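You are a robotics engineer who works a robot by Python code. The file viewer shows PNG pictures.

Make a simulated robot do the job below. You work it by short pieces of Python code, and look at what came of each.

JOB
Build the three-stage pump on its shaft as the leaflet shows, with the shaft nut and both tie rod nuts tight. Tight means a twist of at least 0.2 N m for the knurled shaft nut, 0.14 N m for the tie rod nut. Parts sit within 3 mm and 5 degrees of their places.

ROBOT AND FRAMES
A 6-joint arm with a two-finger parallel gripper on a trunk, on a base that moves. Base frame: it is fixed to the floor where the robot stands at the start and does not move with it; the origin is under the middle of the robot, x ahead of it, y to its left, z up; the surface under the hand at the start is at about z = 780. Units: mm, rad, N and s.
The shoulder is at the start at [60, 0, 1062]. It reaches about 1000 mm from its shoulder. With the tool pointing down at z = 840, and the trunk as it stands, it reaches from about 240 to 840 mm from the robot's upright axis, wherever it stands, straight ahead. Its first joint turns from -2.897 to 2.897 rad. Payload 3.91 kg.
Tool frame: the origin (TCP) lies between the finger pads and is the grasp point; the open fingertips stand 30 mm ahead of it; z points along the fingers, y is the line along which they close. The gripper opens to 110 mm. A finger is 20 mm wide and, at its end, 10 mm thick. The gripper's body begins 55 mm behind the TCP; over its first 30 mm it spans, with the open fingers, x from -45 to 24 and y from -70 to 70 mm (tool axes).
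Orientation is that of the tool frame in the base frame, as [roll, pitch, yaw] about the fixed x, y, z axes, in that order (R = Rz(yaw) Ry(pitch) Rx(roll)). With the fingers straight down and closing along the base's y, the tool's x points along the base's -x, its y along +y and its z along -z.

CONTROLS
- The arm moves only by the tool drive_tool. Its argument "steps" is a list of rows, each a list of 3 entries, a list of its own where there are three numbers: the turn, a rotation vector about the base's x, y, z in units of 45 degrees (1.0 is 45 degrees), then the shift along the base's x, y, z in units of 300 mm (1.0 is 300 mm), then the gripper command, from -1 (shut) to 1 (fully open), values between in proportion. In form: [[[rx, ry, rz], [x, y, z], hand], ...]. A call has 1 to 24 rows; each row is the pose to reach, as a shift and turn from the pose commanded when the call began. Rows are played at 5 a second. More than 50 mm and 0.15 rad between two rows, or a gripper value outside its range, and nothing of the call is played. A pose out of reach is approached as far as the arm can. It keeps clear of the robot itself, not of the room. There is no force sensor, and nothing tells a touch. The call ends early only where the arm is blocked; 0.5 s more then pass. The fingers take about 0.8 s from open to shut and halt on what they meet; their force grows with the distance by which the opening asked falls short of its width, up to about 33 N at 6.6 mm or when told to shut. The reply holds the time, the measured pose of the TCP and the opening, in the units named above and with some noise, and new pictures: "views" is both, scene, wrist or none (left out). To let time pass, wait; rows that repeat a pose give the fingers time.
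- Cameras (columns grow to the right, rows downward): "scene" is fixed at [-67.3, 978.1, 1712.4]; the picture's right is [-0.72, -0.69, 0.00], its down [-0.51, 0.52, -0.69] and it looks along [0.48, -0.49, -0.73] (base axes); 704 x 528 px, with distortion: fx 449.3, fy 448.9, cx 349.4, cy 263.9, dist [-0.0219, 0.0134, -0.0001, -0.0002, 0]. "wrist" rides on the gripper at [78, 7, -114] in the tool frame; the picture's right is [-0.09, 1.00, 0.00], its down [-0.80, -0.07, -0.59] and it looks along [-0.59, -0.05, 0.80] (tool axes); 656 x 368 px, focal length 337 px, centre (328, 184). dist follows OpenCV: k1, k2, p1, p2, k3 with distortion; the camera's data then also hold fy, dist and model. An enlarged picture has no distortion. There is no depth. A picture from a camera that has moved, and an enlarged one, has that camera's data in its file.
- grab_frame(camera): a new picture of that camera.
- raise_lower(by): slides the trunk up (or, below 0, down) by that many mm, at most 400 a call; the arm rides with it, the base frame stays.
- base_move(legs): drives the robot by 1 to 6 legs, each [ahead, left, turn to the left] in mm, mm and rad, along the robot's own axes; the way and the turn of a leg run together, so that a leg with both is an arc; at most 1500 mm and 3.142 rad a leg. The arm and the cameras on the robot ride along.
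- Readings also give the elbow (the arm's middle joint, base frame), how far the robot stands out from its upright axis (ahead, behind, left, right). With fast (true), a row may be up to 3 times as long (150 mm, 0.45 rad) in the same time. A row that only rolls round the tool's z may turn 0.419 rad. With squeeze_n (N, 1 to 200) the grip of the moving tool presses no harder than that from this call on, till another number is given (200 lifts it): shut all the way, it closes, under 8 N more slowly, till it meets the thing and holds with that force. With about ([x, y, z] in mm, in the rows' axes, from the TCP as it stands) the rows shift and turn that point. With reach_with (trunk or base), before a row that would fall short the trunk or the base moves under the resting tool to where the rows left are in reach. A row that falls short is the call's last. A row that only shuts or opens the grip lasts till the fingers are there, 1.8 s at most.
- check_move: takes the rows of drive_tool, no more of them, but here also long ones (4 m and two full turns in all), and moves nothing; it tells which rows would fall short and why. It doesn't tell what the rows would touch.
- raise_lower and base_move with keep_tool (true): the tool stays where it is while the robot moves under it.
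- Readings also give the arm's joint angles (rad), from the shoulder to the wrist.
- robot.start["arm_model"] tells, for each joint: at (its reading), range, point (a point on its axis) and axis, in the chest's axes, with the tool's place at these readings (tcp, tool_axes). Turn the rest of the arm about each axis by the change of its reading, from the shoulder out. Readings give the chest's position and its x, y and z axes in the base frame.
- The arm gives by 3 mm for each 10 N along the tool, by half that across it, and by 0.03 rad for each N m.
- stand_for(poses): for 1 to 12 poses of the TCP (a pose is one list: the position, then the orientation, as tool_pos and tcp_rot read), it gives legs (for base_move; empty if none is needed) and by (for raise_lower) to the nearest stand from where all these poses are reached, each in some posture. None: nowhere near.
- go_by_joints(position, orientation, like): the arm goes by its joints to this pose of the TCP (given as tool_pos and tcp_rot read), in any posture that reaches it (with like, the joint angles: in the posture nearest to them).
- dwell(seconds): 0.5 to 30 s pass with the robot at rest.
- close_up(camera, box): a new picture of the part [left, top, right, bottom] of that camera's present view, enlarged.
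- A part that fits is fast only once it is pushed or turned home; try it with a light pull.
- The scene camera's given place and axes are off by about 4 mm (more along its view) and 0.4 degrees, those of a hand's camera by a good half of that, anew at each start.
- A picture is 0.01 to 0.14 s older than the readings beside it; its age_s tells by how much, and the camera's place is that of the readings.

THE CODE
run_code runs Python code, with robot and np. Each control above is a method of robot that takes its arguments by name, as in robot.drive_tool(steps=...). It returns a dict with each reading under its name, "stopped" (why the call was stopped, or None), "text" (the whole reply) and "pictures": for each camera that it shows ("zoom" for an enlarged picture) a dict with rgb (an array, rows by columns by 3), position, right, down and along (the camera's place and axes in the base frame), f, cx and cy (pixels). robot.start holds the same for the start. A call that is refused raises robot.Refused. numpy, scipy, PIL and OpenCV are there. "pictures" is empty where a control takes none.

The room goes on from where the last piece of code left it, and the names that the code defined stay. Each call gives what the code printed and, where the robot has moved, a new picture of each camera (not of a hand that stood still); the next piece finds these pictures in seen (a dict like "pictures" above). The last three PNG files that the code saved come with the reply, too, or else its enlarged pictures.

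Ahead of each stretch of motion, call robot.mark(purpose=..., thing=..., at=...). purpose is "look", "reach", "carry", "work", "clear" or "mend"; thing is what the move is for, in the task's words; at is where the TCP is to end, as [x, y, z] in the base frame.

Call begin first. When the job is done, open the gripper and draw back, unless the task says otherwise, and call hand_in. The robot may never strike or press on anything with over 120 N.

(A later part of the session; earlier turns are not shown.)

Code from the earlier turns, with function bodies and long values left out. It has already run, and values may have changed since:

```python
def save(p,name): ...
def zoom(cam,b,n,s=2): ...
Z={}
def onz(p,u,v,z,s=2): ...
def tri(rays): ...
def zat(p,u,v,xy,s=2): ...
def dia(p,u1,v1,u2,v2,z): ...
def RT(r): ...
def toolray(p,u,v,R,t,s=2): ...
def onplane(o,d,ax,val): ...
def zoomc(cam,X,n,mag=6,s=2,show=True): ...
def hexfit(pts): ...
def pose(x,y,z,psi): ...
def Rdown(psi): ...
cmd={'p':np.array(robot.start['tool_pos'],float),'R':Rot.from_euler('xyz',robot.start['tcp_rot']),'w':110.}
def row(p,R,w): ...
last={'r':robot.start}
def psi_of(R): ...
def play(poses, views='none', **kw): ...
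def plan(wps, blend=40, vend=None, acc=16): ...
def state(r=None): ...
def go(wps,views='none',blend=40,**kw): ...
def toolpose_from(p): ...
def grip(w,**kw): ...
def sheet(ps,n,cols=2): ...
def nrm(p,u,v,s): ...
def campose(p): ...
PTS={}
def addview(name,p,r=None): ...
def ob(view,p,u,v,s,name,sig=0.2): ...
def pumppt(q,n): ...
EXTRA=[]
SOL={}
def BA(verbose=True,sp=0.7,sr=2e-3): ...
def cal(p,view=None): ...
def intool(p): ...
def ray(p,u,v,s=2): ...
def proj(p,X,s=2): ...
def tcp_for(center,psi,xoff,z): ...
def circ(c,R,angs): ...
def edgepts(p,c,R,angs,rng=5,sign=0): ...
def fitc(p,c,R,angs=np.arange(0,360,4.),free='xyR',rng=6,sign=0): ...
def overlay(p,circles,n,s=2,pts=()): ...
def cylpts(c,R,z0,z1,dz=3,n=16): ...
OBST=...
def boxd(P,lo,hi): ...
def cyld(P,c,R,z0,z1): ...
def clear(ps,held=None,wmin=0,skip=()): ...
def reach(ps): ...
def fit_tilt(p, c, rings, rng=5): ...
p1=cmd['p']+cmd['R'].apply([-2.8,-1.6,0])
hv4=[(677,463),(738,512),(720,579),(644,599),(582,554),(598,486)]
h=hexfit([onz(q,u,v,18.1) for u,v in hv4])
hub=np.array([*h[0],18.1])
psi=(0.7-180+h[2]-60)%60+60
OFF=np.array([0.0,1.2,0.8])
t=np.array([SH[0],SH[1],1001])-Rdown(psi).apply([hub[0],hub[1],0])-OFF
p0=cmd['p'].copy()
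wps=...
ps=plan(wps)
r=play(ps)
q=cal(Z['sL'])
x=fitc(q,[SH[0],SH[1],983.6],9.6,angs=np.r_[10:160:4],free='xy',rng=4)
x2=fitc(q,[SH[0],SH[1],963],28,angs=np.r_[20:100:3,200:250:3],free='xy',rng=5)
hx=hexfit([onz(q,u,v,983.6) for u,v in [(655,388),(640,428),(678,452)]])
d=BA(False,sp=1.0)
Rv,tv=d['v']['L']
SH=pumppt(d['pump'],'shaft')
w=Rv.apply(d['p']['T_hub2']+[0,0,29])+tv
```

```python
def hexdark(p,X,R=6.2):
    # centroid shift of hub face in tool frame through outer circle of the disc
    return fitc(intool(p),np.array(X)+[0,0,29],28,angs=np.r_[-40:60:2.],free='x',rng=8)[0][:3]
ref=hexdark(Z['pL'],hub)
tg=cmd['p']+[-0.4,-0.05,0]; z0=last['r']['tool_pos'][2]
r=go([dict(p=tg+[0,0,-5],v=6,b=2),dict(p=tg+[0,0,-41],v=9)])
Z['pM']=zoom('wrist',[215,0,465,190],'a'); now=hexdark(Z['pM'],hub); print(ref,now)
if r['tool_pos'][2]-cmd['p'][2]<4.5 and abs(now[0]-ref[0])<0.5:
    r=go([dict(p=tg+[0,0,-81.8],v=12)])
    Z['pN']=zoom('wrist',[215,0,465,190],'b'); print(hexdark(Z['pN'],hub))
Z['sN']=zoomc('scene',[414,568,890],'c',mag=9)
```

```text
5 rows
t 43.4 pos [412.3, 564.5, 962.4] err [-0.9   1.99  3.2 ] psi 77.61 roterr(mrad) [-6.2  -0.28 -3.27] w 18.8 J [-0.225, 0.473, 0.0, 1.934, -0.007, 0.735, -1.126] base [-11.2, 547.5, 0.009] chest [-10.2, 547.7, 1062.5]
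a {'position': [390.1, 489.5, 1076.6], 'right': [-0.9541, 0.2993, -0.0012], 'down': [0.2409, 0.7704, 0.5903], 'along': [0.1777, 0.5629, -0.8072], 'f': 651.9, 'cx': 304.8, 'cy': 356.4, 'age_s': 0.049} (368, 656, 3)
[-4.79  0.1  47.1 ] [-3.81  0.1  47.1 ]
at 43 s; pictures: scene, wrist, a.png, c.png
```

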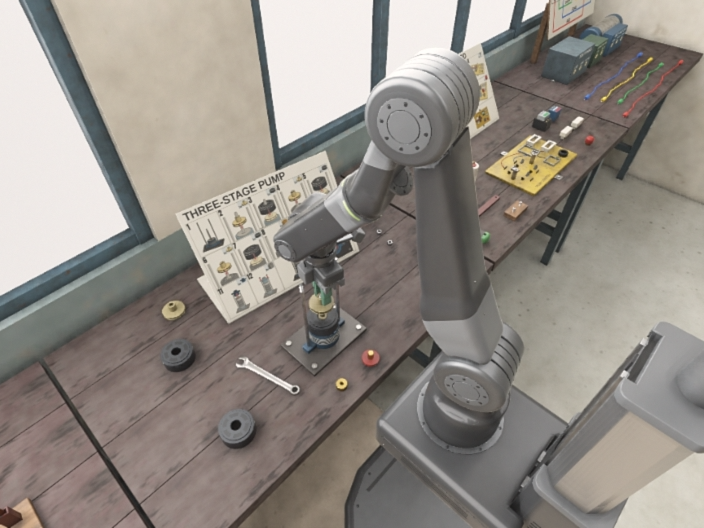

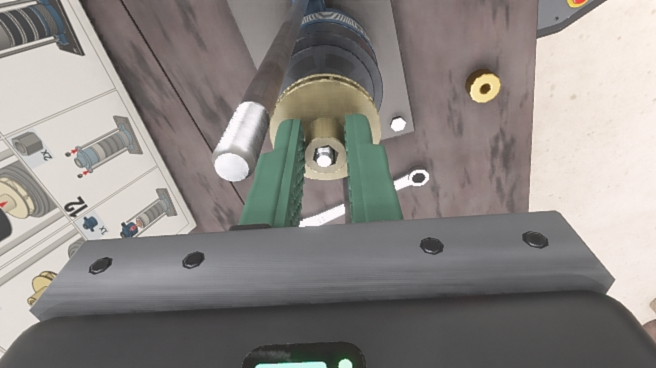

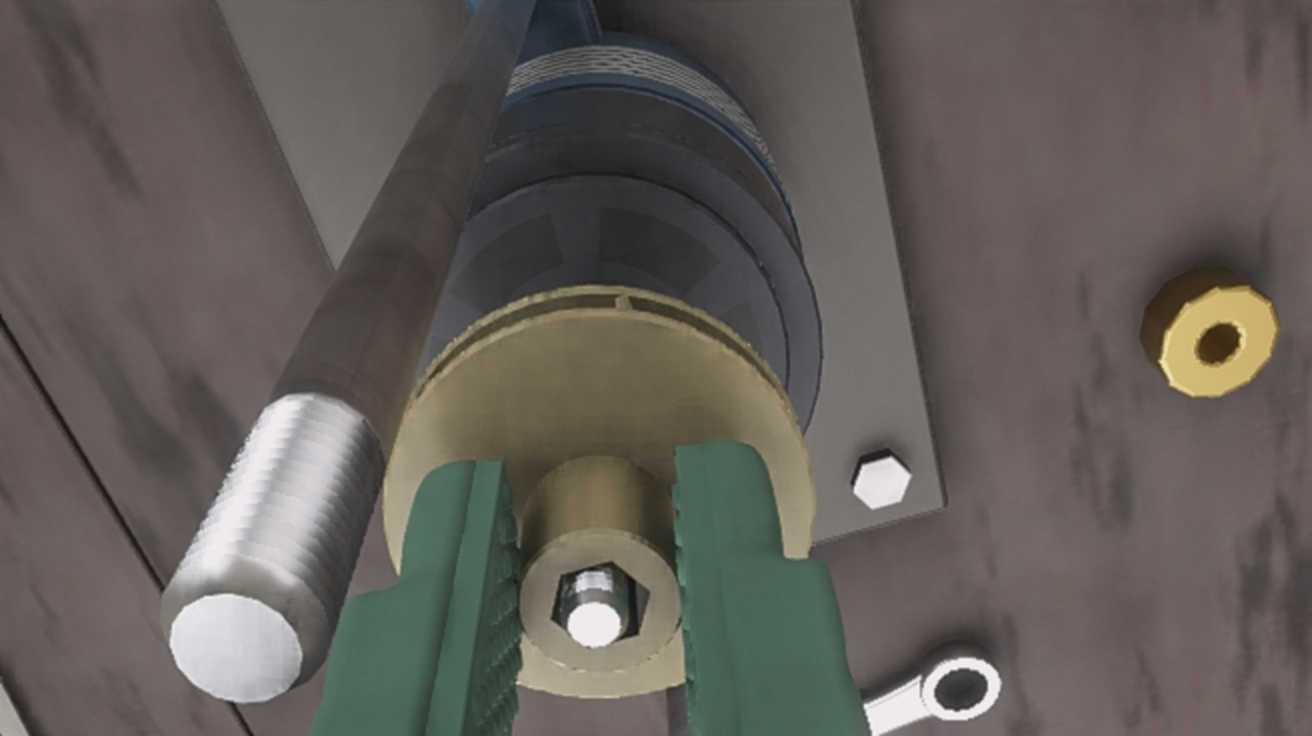

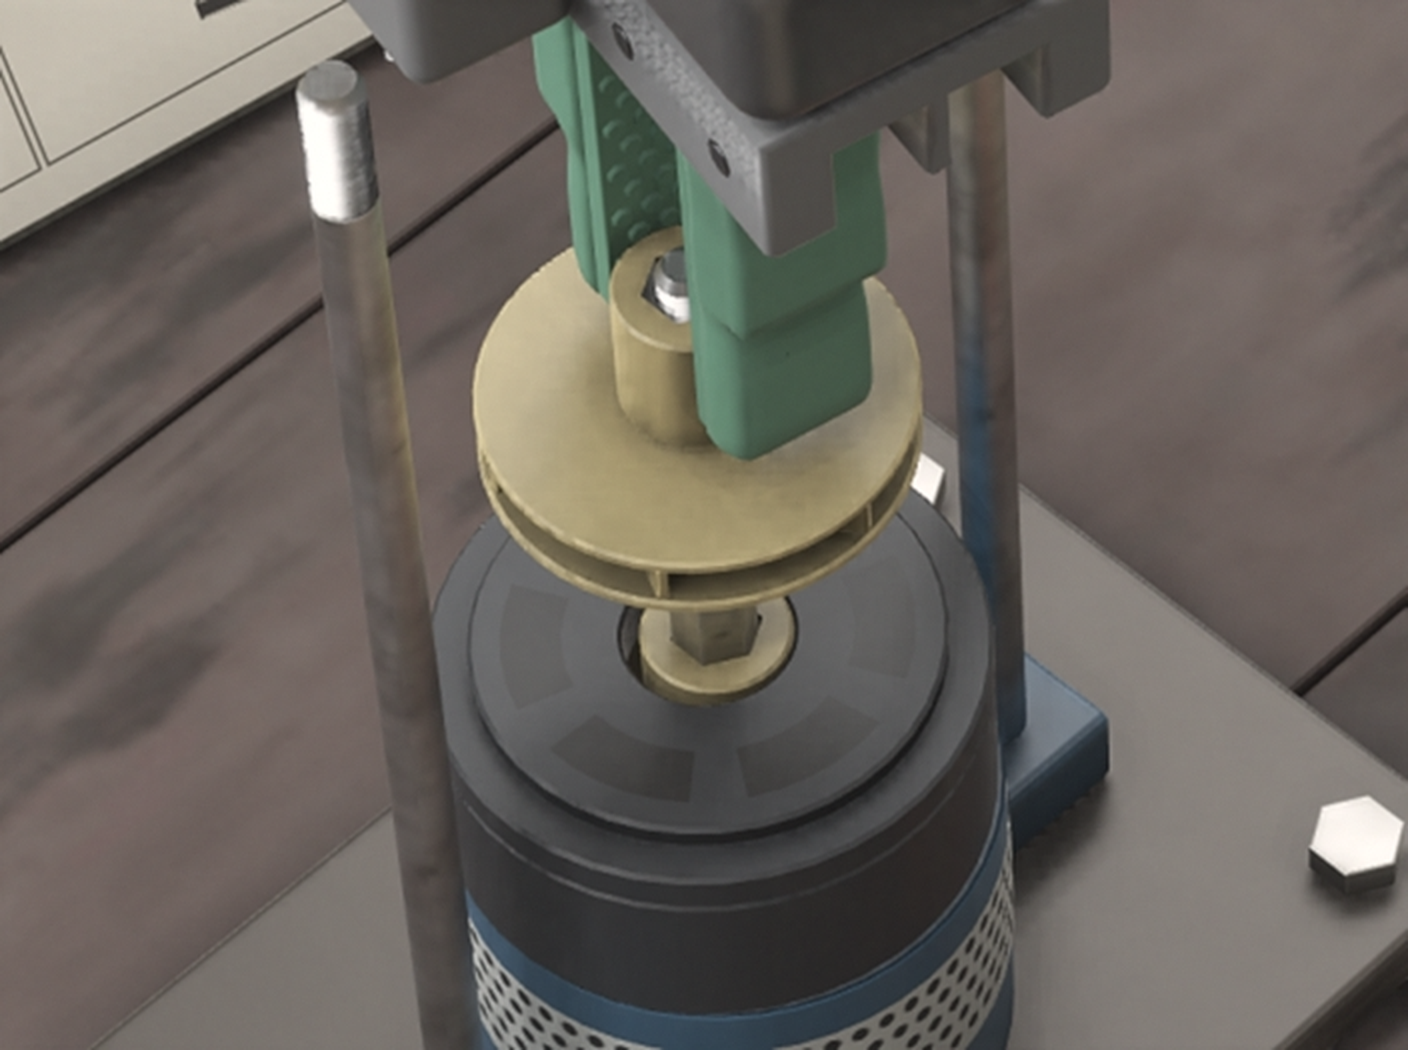

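```python
r=go([dict(p=tg+[0.45,0,-81.6],v=12)])
Z['sN']=zoomc('scene',[414,568,890],'c',mag=9)
robot.mark(purpose='clear',thing='impeller',at=[414,563,1070])
r=grip(34)
p0=cmd['p'].copy(); OFF=np.array([0.0,0.8,1.5])
D2=SOL['p']['dif2']; g=tcp_for(D2,76,-5,D2[2]+17.5)-OFF
wps=[dict(p=p0+[0,0,65],w=40,v=32,b=1),dict(p=p0+[0,0,160],w=60,psi=76,b=40),dict(p=[g[0]+10,720,1070],w=88,b=70),dict(p=g+[0,0,70],b=35),dict(p=g,v=22)]
ps=plan(wps); clear(ps); 
robot.mark(purpose='reach',thing='diffuser',at=(g+OFF).round().tolist())
r=play(ps); state(r)
Z['g2']=zoom('wrist',[190,40,470,220],'a'); Z['sO']=zoomc('scene',[414,568,890],'b',mag=9)
def difpose(p,c0=(-5,0,18)):
    q=intool(p); x=fitc(q,c0,11.75,sign=1,rng=14)[0]; A=np.arange(0,360,2.); out=[]
    for R,sg in ((27,1),(19,-1)):
        y=fitc(q,x[:3],R*x[3]/11.72,angs=A,sign=sg,rng=4); k=R/y[0][3]; out.append(q['position']+(y[0][:3]-q['position'])*k); print(y,out[-1])
    return out[0]
print(difpose(Z['g2']))
```

```text
4 rows
t 44.5 pos [413.2, 563.7, 922.7] err [-0.45  1.19  4.1 ] psi 77.61 roterr(mrad) [-5.99  0.7  -3.27] w 18.5 J [-0.222, 0.574, 0.0, 1.957, -0.003, 0.613, -1.131] base [-11.3, 547.5, 0.009] chest [-10.8, 547.8, 1062.6]
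grip 33.8 t 45.3
{('rodL', 'body'): (4.2, [414.0, 563.0, 969.0]), ('rodL', 'flange'): (12.2, [414.0, 563.0, 923.0]), ('rodR', 'body'): (15.6, [414.0, 563.0, 923.0]), ('rodR', 'flange'): (5.4, [414.0, 563.0, 923.0]), ('rodR', 'cam'): (17.4, [414.0, 563.0, 923.0]), ('shaft', 'finger'): (11.2, [414.0, 563.0, 923.0])}
t 49.2 pos [372.8, 853.4, 831.3] err [-1.81  3.18  4.25] psi 75.95 roterr(mrad) [ 0.63  6.64 -0.86] w 88.1 J [-0.899, 0.887, 0.0, 1.728, 0.007, 0.527, -0.431] base [-11.2, 547.5, 0.009] chest [-9.0, 550.5, 1061.9]
a {'position': [347.5, 778.0, 944.2], 'right': [-0.9447, 0.3278, 0.0048], 'down': [0.2668, 0.7602, 0.5924], 'along': [0.1905, 0.561, -0.8056], 'f': 688.1, 'cx': 323.9, 'cy': 294.4, 'age_s': 0.052} (368, 656, 3)
(array([-4.29, -2.18, 18.  , 27.18]), 0.035, 136) [-3.76 -2.11 17.15]
(array([-4.29, -2.15, 18.  , 19.12]), 0.039, 139) [-3.78 -2.09 17.18]
[-3.76 -2.11 17.15]
at 49 s; pictures: scene, wrist, c.png, a.png, b.png
```

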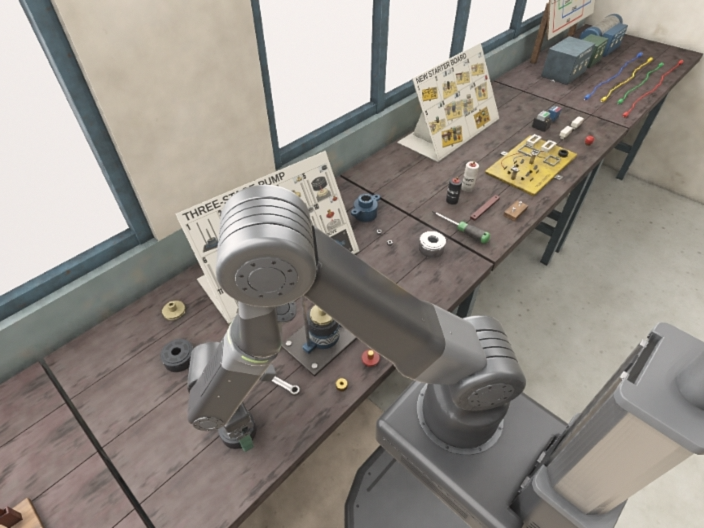

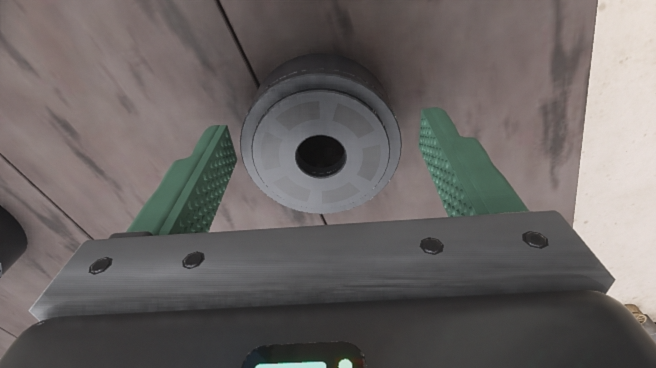

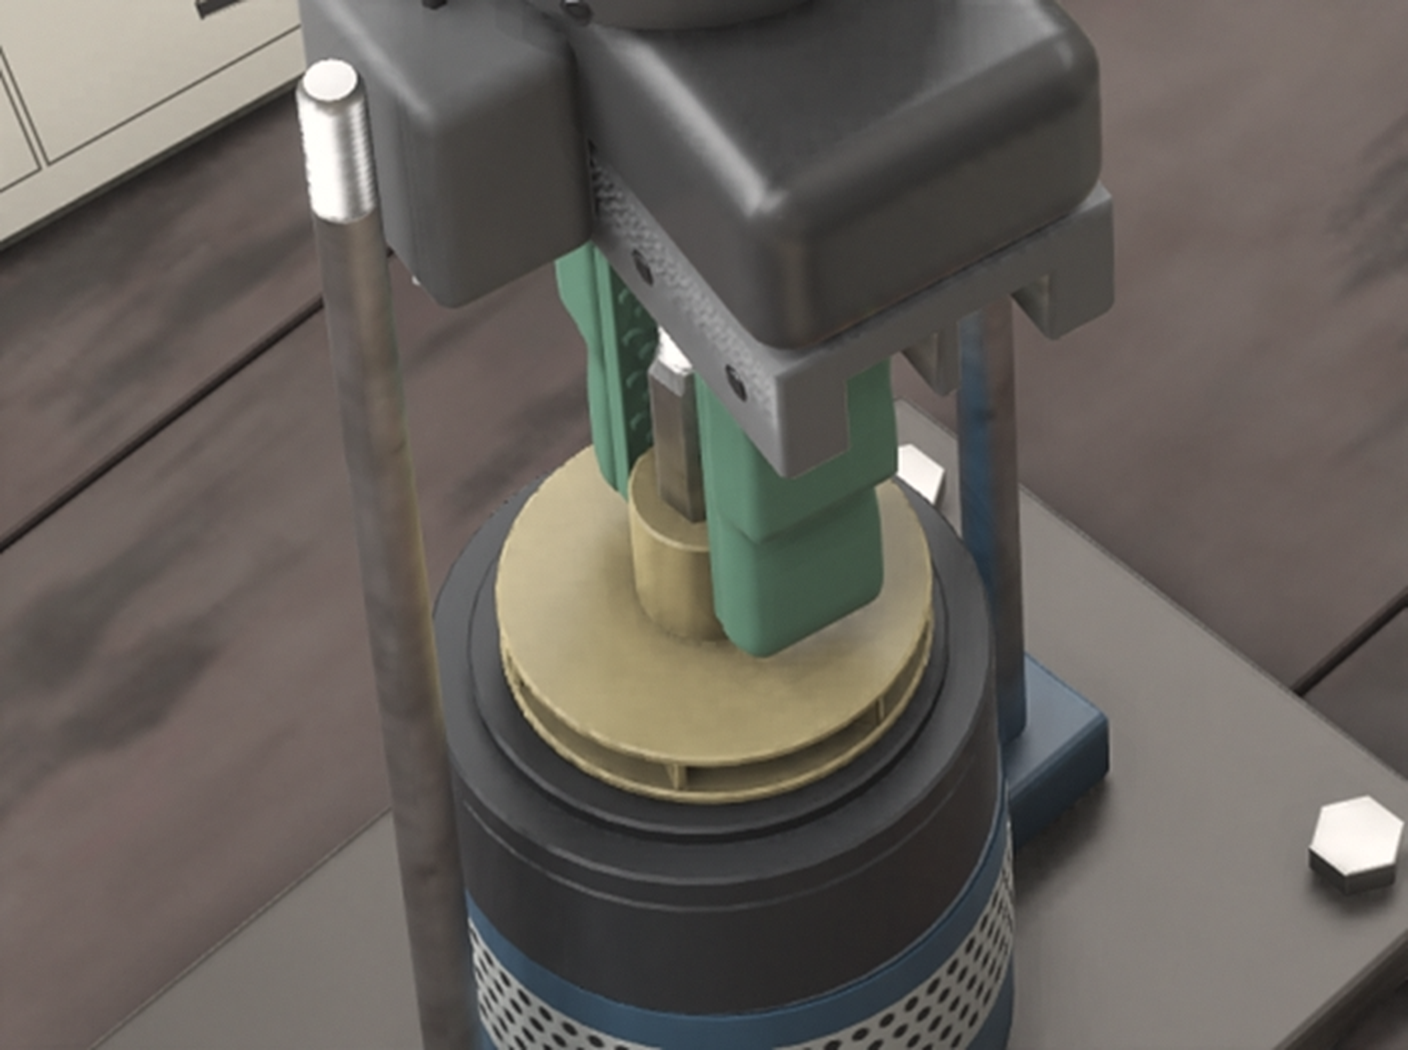

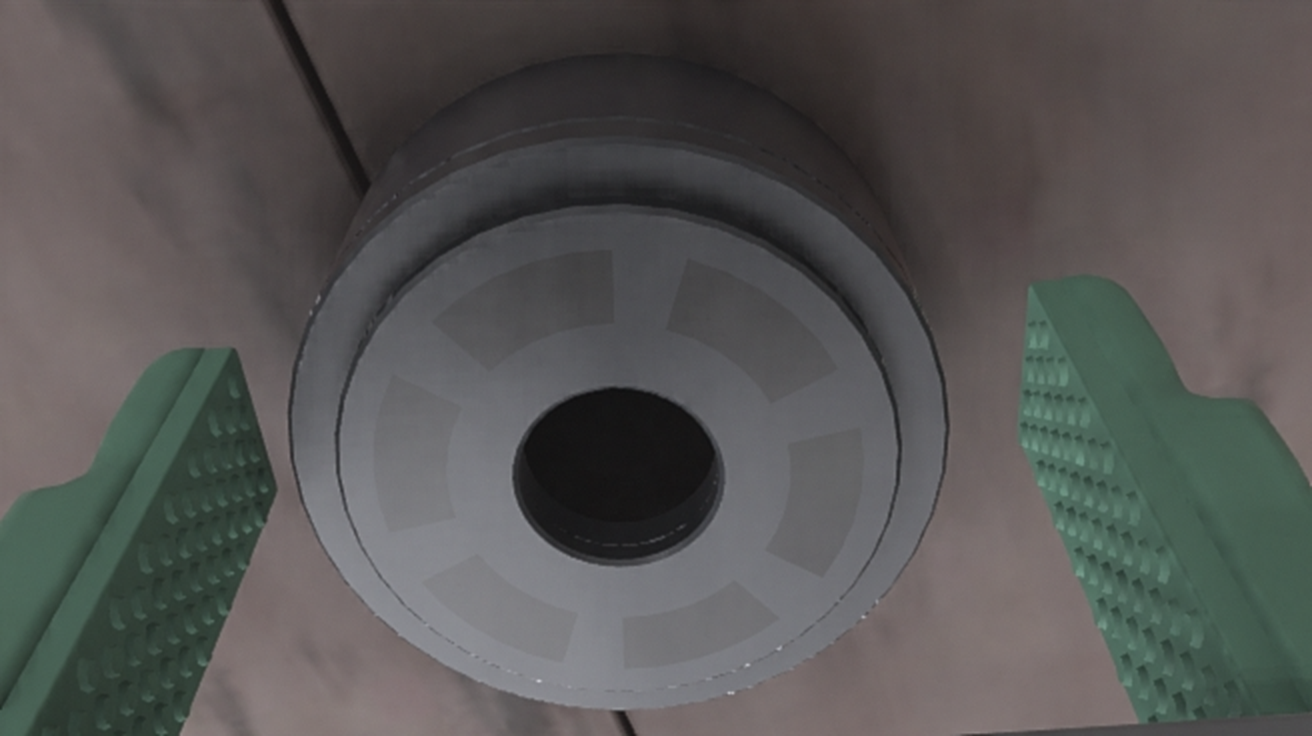

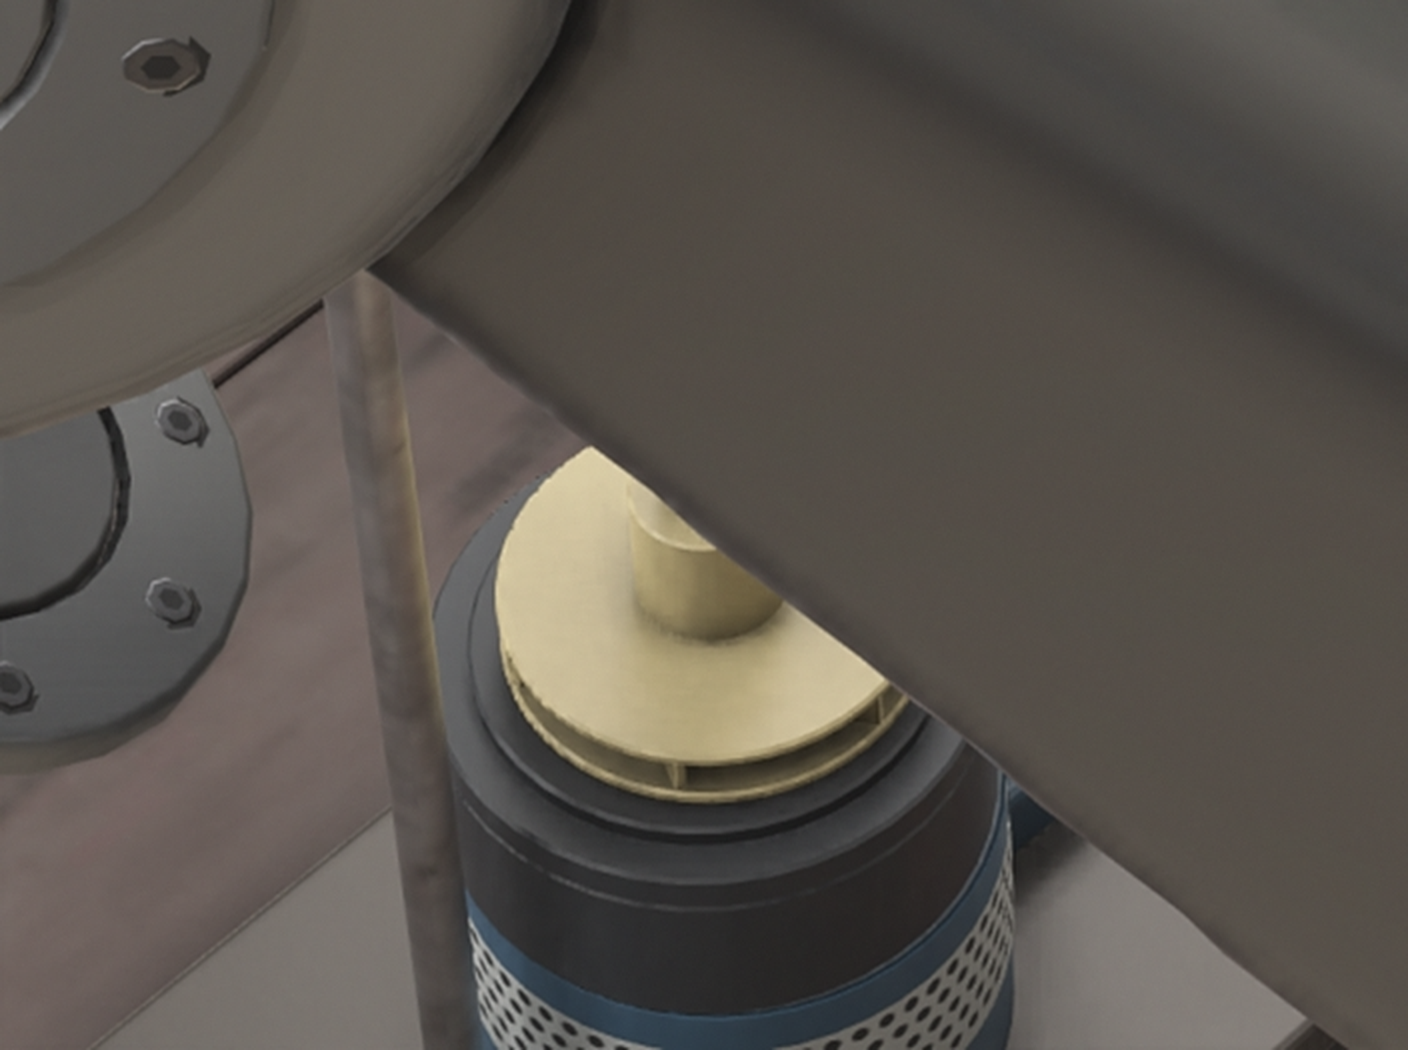

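```python
print('D1 check',difpose(Z['g1b']))
p1=cmd['p']+cmd['R'].apply([-1.0,-2.1,0])
r=play([(p1,cmd['R'],82),(p1,cmd['R'],78),(p1,cmd['R'],0)]); state(r)
Z['g2b']=zoom('wrist',[190,40,470,220],'a'); hd=difpose(Z['g2b']); print(hd)
OBST['stack']=np.concatenate([cylpts(SH,37.3,790,868,n=48),cylpts(SH,28,868,882,n=32),cylpts(SH,10,868,902)])
if 70<r['grip_width']<77:
    OFF=np.array([-0.2,1.4,2.5])
    t=np.array([SH[0],SH[1],968])-Rdown(76).apply([hd[0],hd[1],0])-OFF; p0=cmd['p'].copy()
    wps=[dict(p=p0+[0,0,70],v=35,b=35),dict(p=[400,715,1112],b=70),dict(p=[t[0],t[1],1112],b=28),dict(p=t,v=30)]
    ps=plan(wps); clear(ps,held=(hd,37.2,17,51),wmin=73,skip=('shaft',))
    robot.mark(purpose='carry',thing='diffuser',at=[round(t[0]),round(t[1]),918])
    r=play(ps); state(r)
    Z['pP']=zoom('wrist',[190,40,500,220],'a'); Z['sP']=zoomc('scene',[414,568,940],'b',mag=8)
```

```text
(array([-5.08, -0.08, 18.  , 27.15]), 0.033, 134) [-4.64 -0.04 17.3 ]
(array([-5.09, -0.08, 18.  , 19.11]), 0.032, 135) [-4.62 -0.03 17.24]
D1 check [-4.64 -0.04 17.3 ]
t 50.7 pos [376.1, 851.9, 829.7] err [-0.79  1.22  2.65] psi 75.95 roterr(mrad) [ 2.08  4.21 -0.86] w 72.6 J [-0.892, 0.888, 0.0, 1.724, 0.007, 0.527, -0.436] base [-11.2, 547.5, 0.009] chest [-8.9, 550.6, 1061.9]
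a {'position': [349.6, 778.7, 943.9], 'right': [-0.9442, 0.3296, 0.0039], 'down': [0.2672, 0.7585, 0.5945], 'along': [0.193, 0.5623, -0.8041], 'f': 688.1, 'cx': 323.9, 'cy': 294.4, 'age_s': 0.056} (368, 656, 3)
(array([-4.05, -0.13, 18.  , 27.32]), 0.045, 136) [-3.1  -0.02 16.46]
(array([-4.04, -0.11, 18.  , 19.23]), 0.038, 140) [-3.07 -0.   16.43]
[-3.1  -0.02 16.46]
{('rodL', 'body'): (2.8, [414.0, 564.0, 968.0]), ('rodL', 'held'): (8.8, [414.0, 565.0, 1074.0]), ('rodR', 'body'): (16.3, [414.0, 564.0, 968.0]), ('rodR', 'held'): (8.6, [414.0, 564.0, 1067.0]), ('stack', 'held'): (15.0, [414.0, 564.0, 968.0])}
t 54.6 pos [411.3, 564.4, 967.3] err [-2.51  1.46  1.8 ] psi 75.89 roterr(mrad) [ 2.57  2.03 -1.85] w 72.6 J [-0.22, 0.463, 0.0, 1.927, 0.003, 0.754, -1.105] base [-11.2, 547.5, 0.009] chest [-10.8, 548.7, 1060.9]
a {'position': [386.0, 490.2, 1080.7], 'right': [-0.9446, 0.3284, 0.0039], 'down': [0.266, 0.7581, 0.5954], 'along': [0.1926, 0.5635, -0.8034], 'f': 688.1, 'cx': 293.2, 'cy': 294.4, 'age_s': 0.052} (368, 656, 3)
at 55 s; pictures: scene, wrist, a.png, b.png
```

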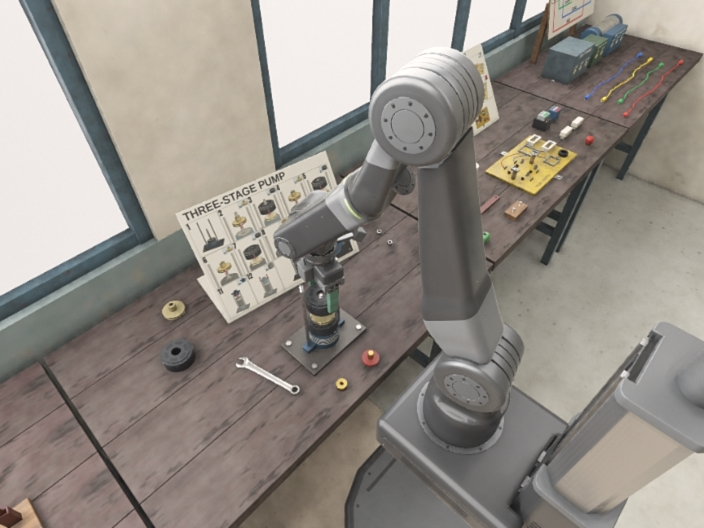

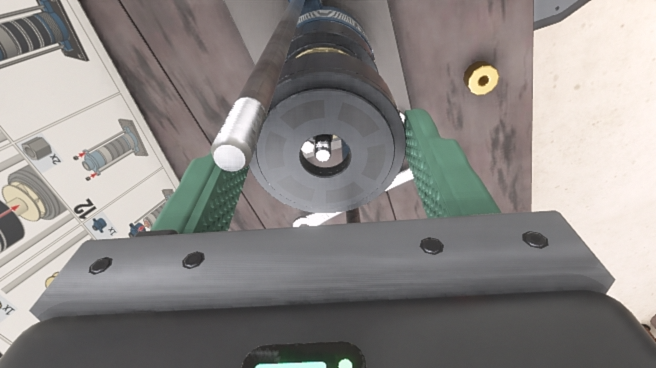

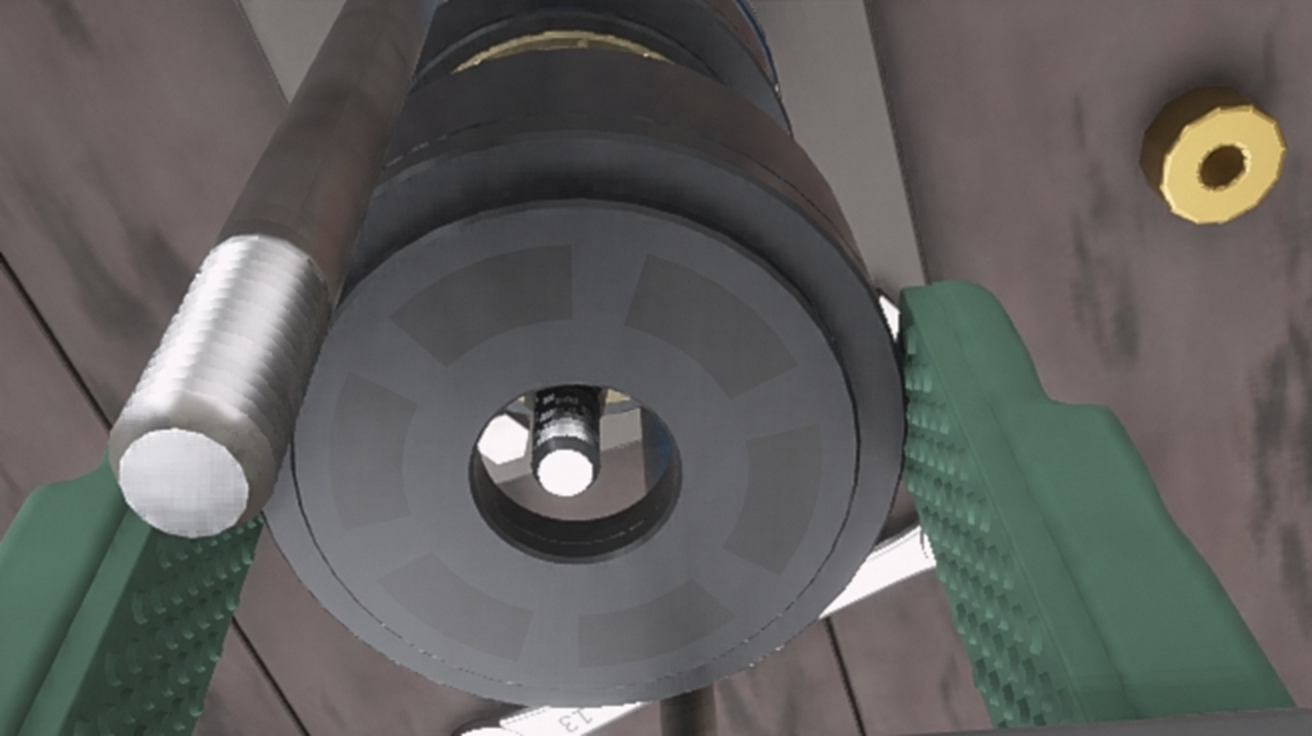

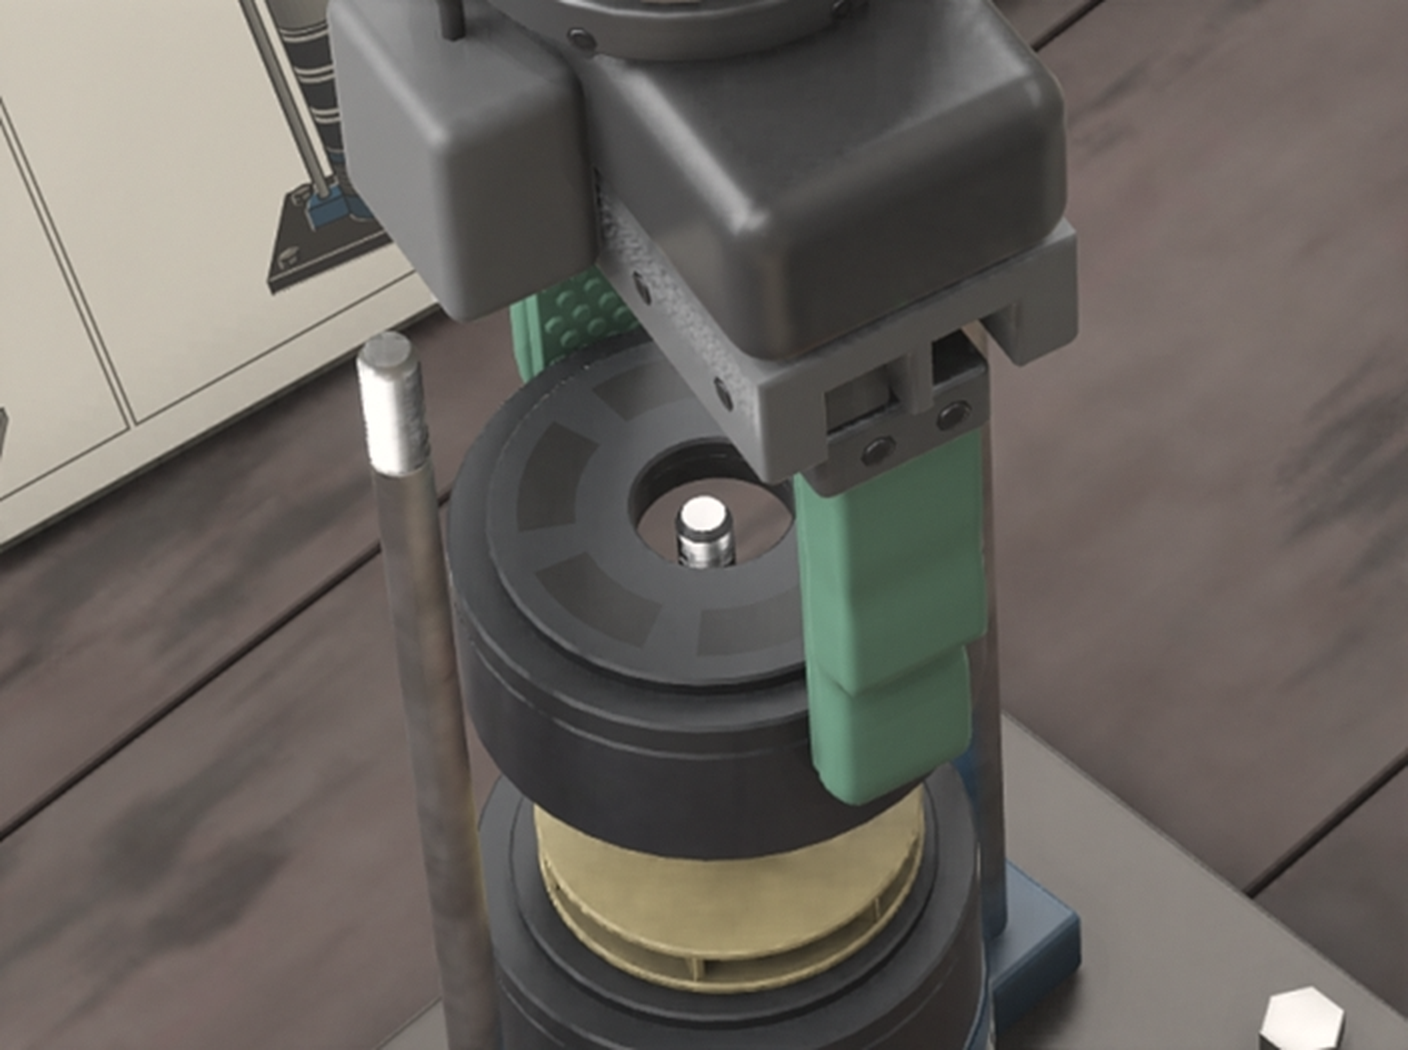

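```python
hd=difpose(Z['pP'],hd); print(hd)
addview('P',Z['pP']); PTS['T_d2']=hd.copy()
EXTRA.append(lambda d,h=hd.copy():(d['p']['T_d2']-h)/.25)
ob('P',Z['pP'],184,482,2,'P_rodR',.12);ob('P',Z['pP'],565,472,2,'P_shaft',.12);ob('P',Z['pP'],1222,167,2,'snut',.5)
q=cal(Z['sP']); c=onz(q,714,502,950.5); x=fitc(q,c,27,angs=np.r_[-30:170:2.],free='xy',rng=3,sign=1);x2=fitc(q,c,19,angs=np.r_[-30:170:2.],free='xy',rng=3,sign=-1); print(c,x,x2)
ob('P',Z['sP'],*proj(q,(x[0][:3]+x2[0][:3])/2)[0],2,'T_d2',.15)
d=BA(False,sp=1.0); Rv,tv=d['v']['P']; SH=pumppt(d['pump'],'shaft'); w=Rv.apply(d['p']['T_d2']+[0,0,30])+tv; print(d['p']['T_d2'],tv,w,SH,'dx',SH-w,(Rv*cmd['R'].inv()).as_rotvec()*1000,'OFF',tv-cmd['p'])
for n in('rodL','rodR'): print(n,Rv.inv().apply(pumppt(d['pump'],n)-tv))
```

```text
(array([-3.13, -0.  , 16.46, 26.99]), 0.034, 137) [-3.16 -0.01 16.51]
(array([-3.13, -0.  , 16.46, 19.  ]), 0.041, 137) [-3.11 -0.   16.43]
[-3.16 -0.01 16.51]
[412.22 567.06 950.5 ] (array([412.51, 566.97, 950.5 ,  27.  ]), 0.034, 78) (array([412.51, 567.  , 950.5 ,  19.  ]), 0.03, 84)
[-3.18 -0.01 16.51] [412.11 563.55 966.45] [412.76 566.74 919.94] [414.32 567.37 946.78] dx [ 1.55  0.63 26.83] [ 2.36  2.95 -2.82] OFF [-1.69  0.61  0.95]
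rodL [-52.78  11.47 -57.27]
rodR [ 44.1  -13.48 -57.51]
at 55 s; pictures: none, as the robot has not moved
```

```python
tg=cmd['p']+[2.0,0.85,0]
r=go([dict(p=tg+[0,0,-4],v=8,b=2),dict(p=tg+[0,0,-35],v=14,b=3),dict(p=tg+[0,0,-49.5],v=6)])
Z['pQ']=zoom('wrist',[190,40,500,220],'a'); Z['sQ']=zoomc('scene',[414,568,890],'b',mag=9)
print(difpose(Z['pQ'],hd))
q=cal(Z['sQ']); 
x=fitc(q,[414.8,567.6,901],27,angs=np.r_[-30:170:2.],free='xy',rng=5,sign=1); print(x)
```

```text
6 rows
t 56.1 pos [415.0, 566.0, 919.2] err [-0.81  2.21  3.2 ] psi 75.89 roterr(mrad) [ 0.87  3.49 -1.86] w 72.6 J [-0.22, 0.585, 0.0, 1.946, 0.005, 0.614, -1.107] base [-11.3, 547.5, 0.009] chest [-11.1, 548.7, 1061.1]
a {'position': [389.6, 490.4, 1033.5], 'right': [-0.9445, 0.3286, 0.0058], 'down': [0.2674, 0.7581, 0.5948], 'along': [0.191, 0.5633, -0.8039], 'f': 688.1, 'cx': 293.2, 'cy': 294.4, 'age_s': 0.041} (368, 656, 3)
(array([-3.18, -0.02, 16.51, 26.99]), 0.039, 123) [-3.21 -0.02 16.56]
(array([-3.21, -0.  , 16.51, 19.  ]), 0.034, 135) [-3.19 -0.   16.48]
[-3.21 -0.02 16.56]
(array([416.52, 567.22, 901.  ,  27.  ]), 0.046, 75)
at 56 s; pictures: scene, wrist, a.png, b.png
```

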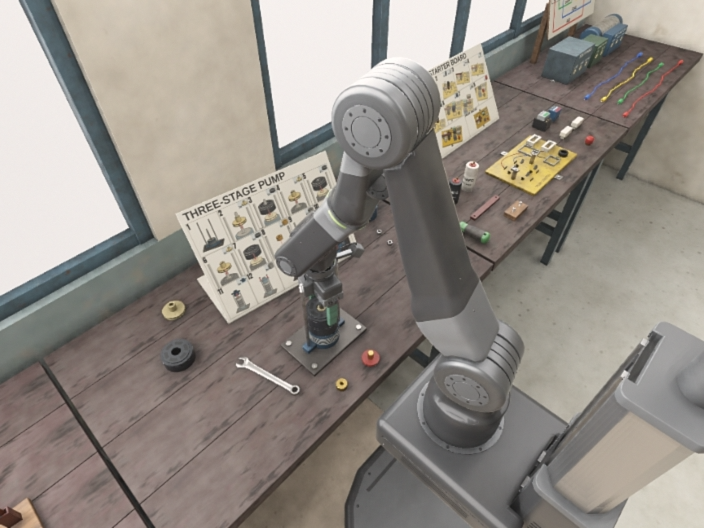

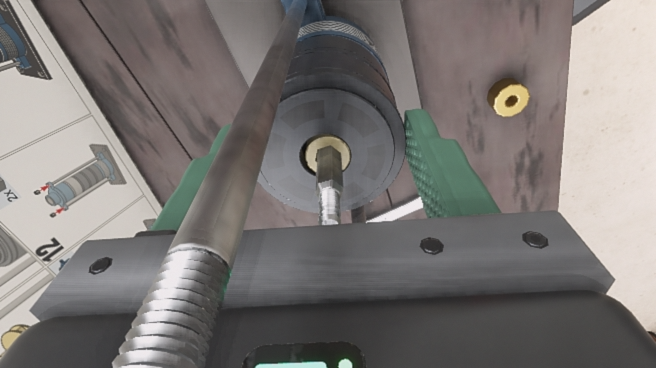

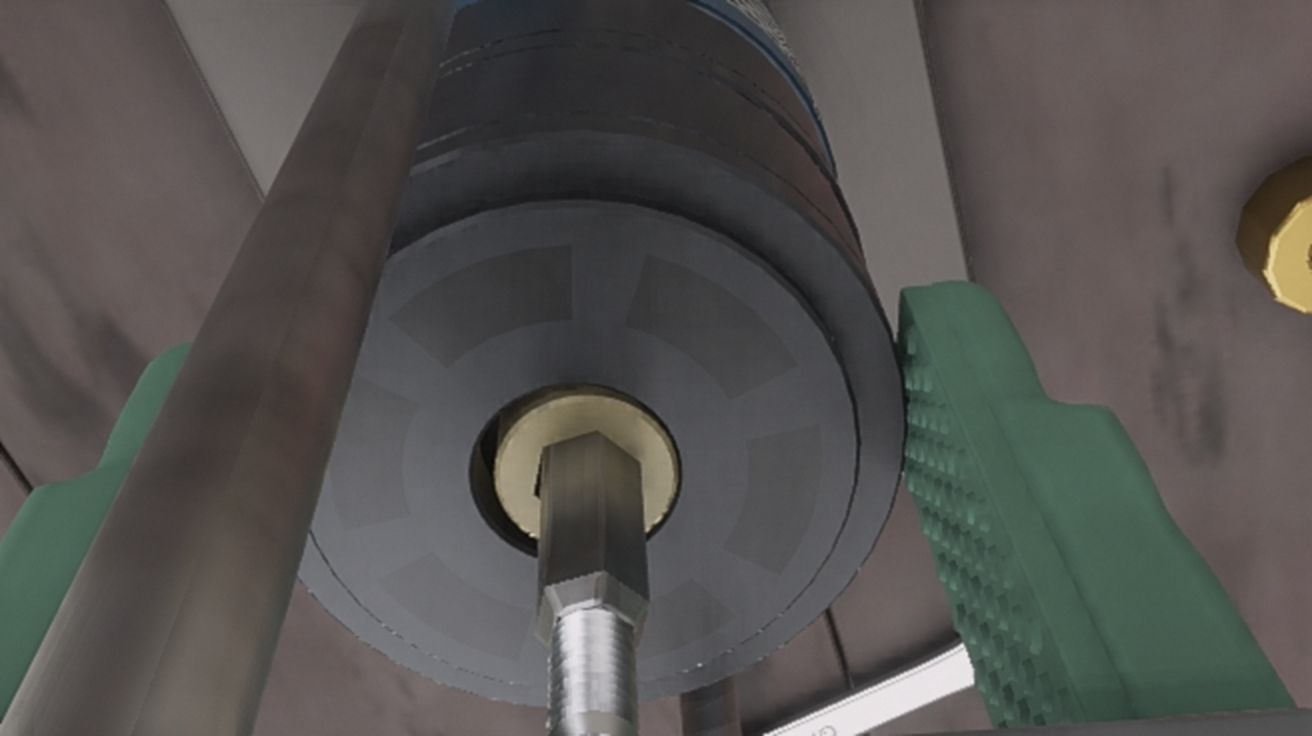

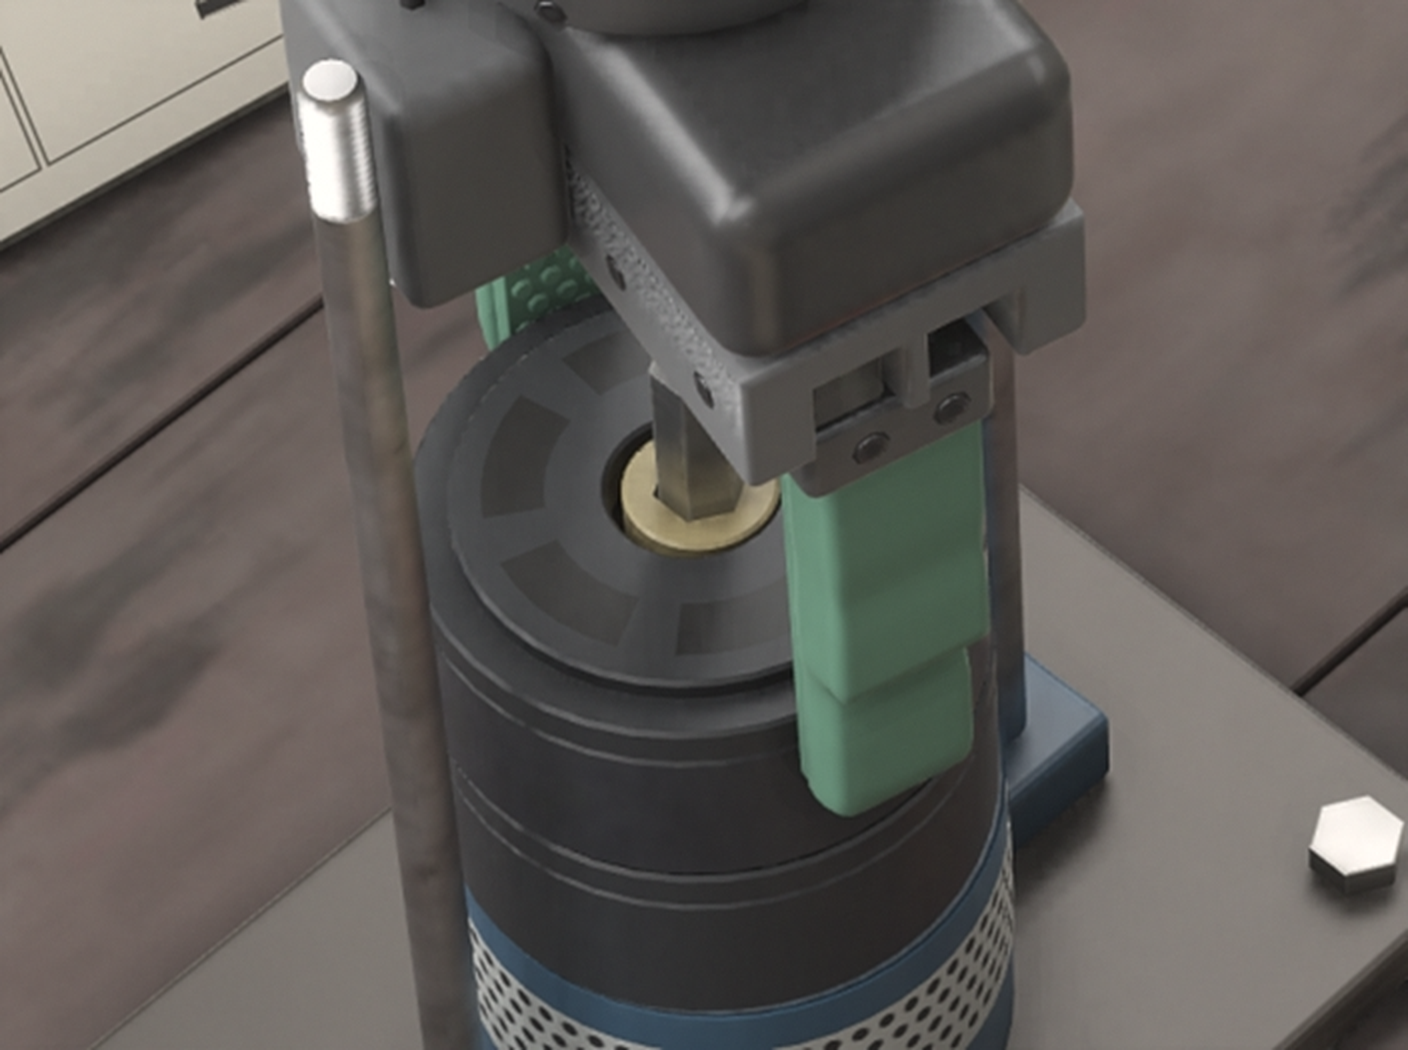

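```python
p1=cmd['p']+[-1.8,-0.2,-0.3]
r=play([(p1,cmd['R'],0),(p1,cmd['R'],0)]); state(r)
robot.mark(purpose='clear',thing='diffuser',at=[414,564,1070])
r=grip(86)
Z['pR']=zoom('wrist',[190,40,500,220],'a'); Z['sR']=zoomc('scene',[414,568,890],'b',mag=9)
q=cal(Z['sR']); A=np.r_[-30:200:2.]
print(fit_tilt(q,[415,567.6,901],[(0,19,A,-1),(0,27,A,1)],rng=5))
h=hexfit([onz(cal(Z['i2']),u,v,808) for u,v in [(720,435),(756,461),(732,508),(673,527),(637,498),(662,454)]]); print(h)
```

```text
t 56.6 pos [413.8, 565.1, 918.9] err [-0.21  1.51  3.2 ] psi 75.89 roterr(mrad) [ 2.57  2.03 -1.85] w 72.6 J [-0.22, 0.583, 0.0, 1.95, 0.005, 0.611, -1.107] base [-11.2, 547.5, 0.009] chest [-10.7, 548.8, 1061.0]
grip 85.8 t 57.4
a {'position': [388.9, 490.5, 1030.9], 'right': [-0.9445, 0.3287, 0.0054], 'down': [0.2672, 0.7582, 0.5948], 'along': [0.1914, 0.5632, -0.8038], 'f': 688.1, 'cx': 293.2, 'cy': 294.4, 'age_s': 0.045} (368, 656, 3)
(array([415.92, 567.11]), 'tilt deg', array([-0.04,  0.15]), array([19.04, 27.04]), 0.034, 175)
(array([756.15, 779.53]), np.float64(6.19), np.float64(6.7), np.float64(0.24))
at 57 s; pictures: scene, wrist, a.png, b.png
```

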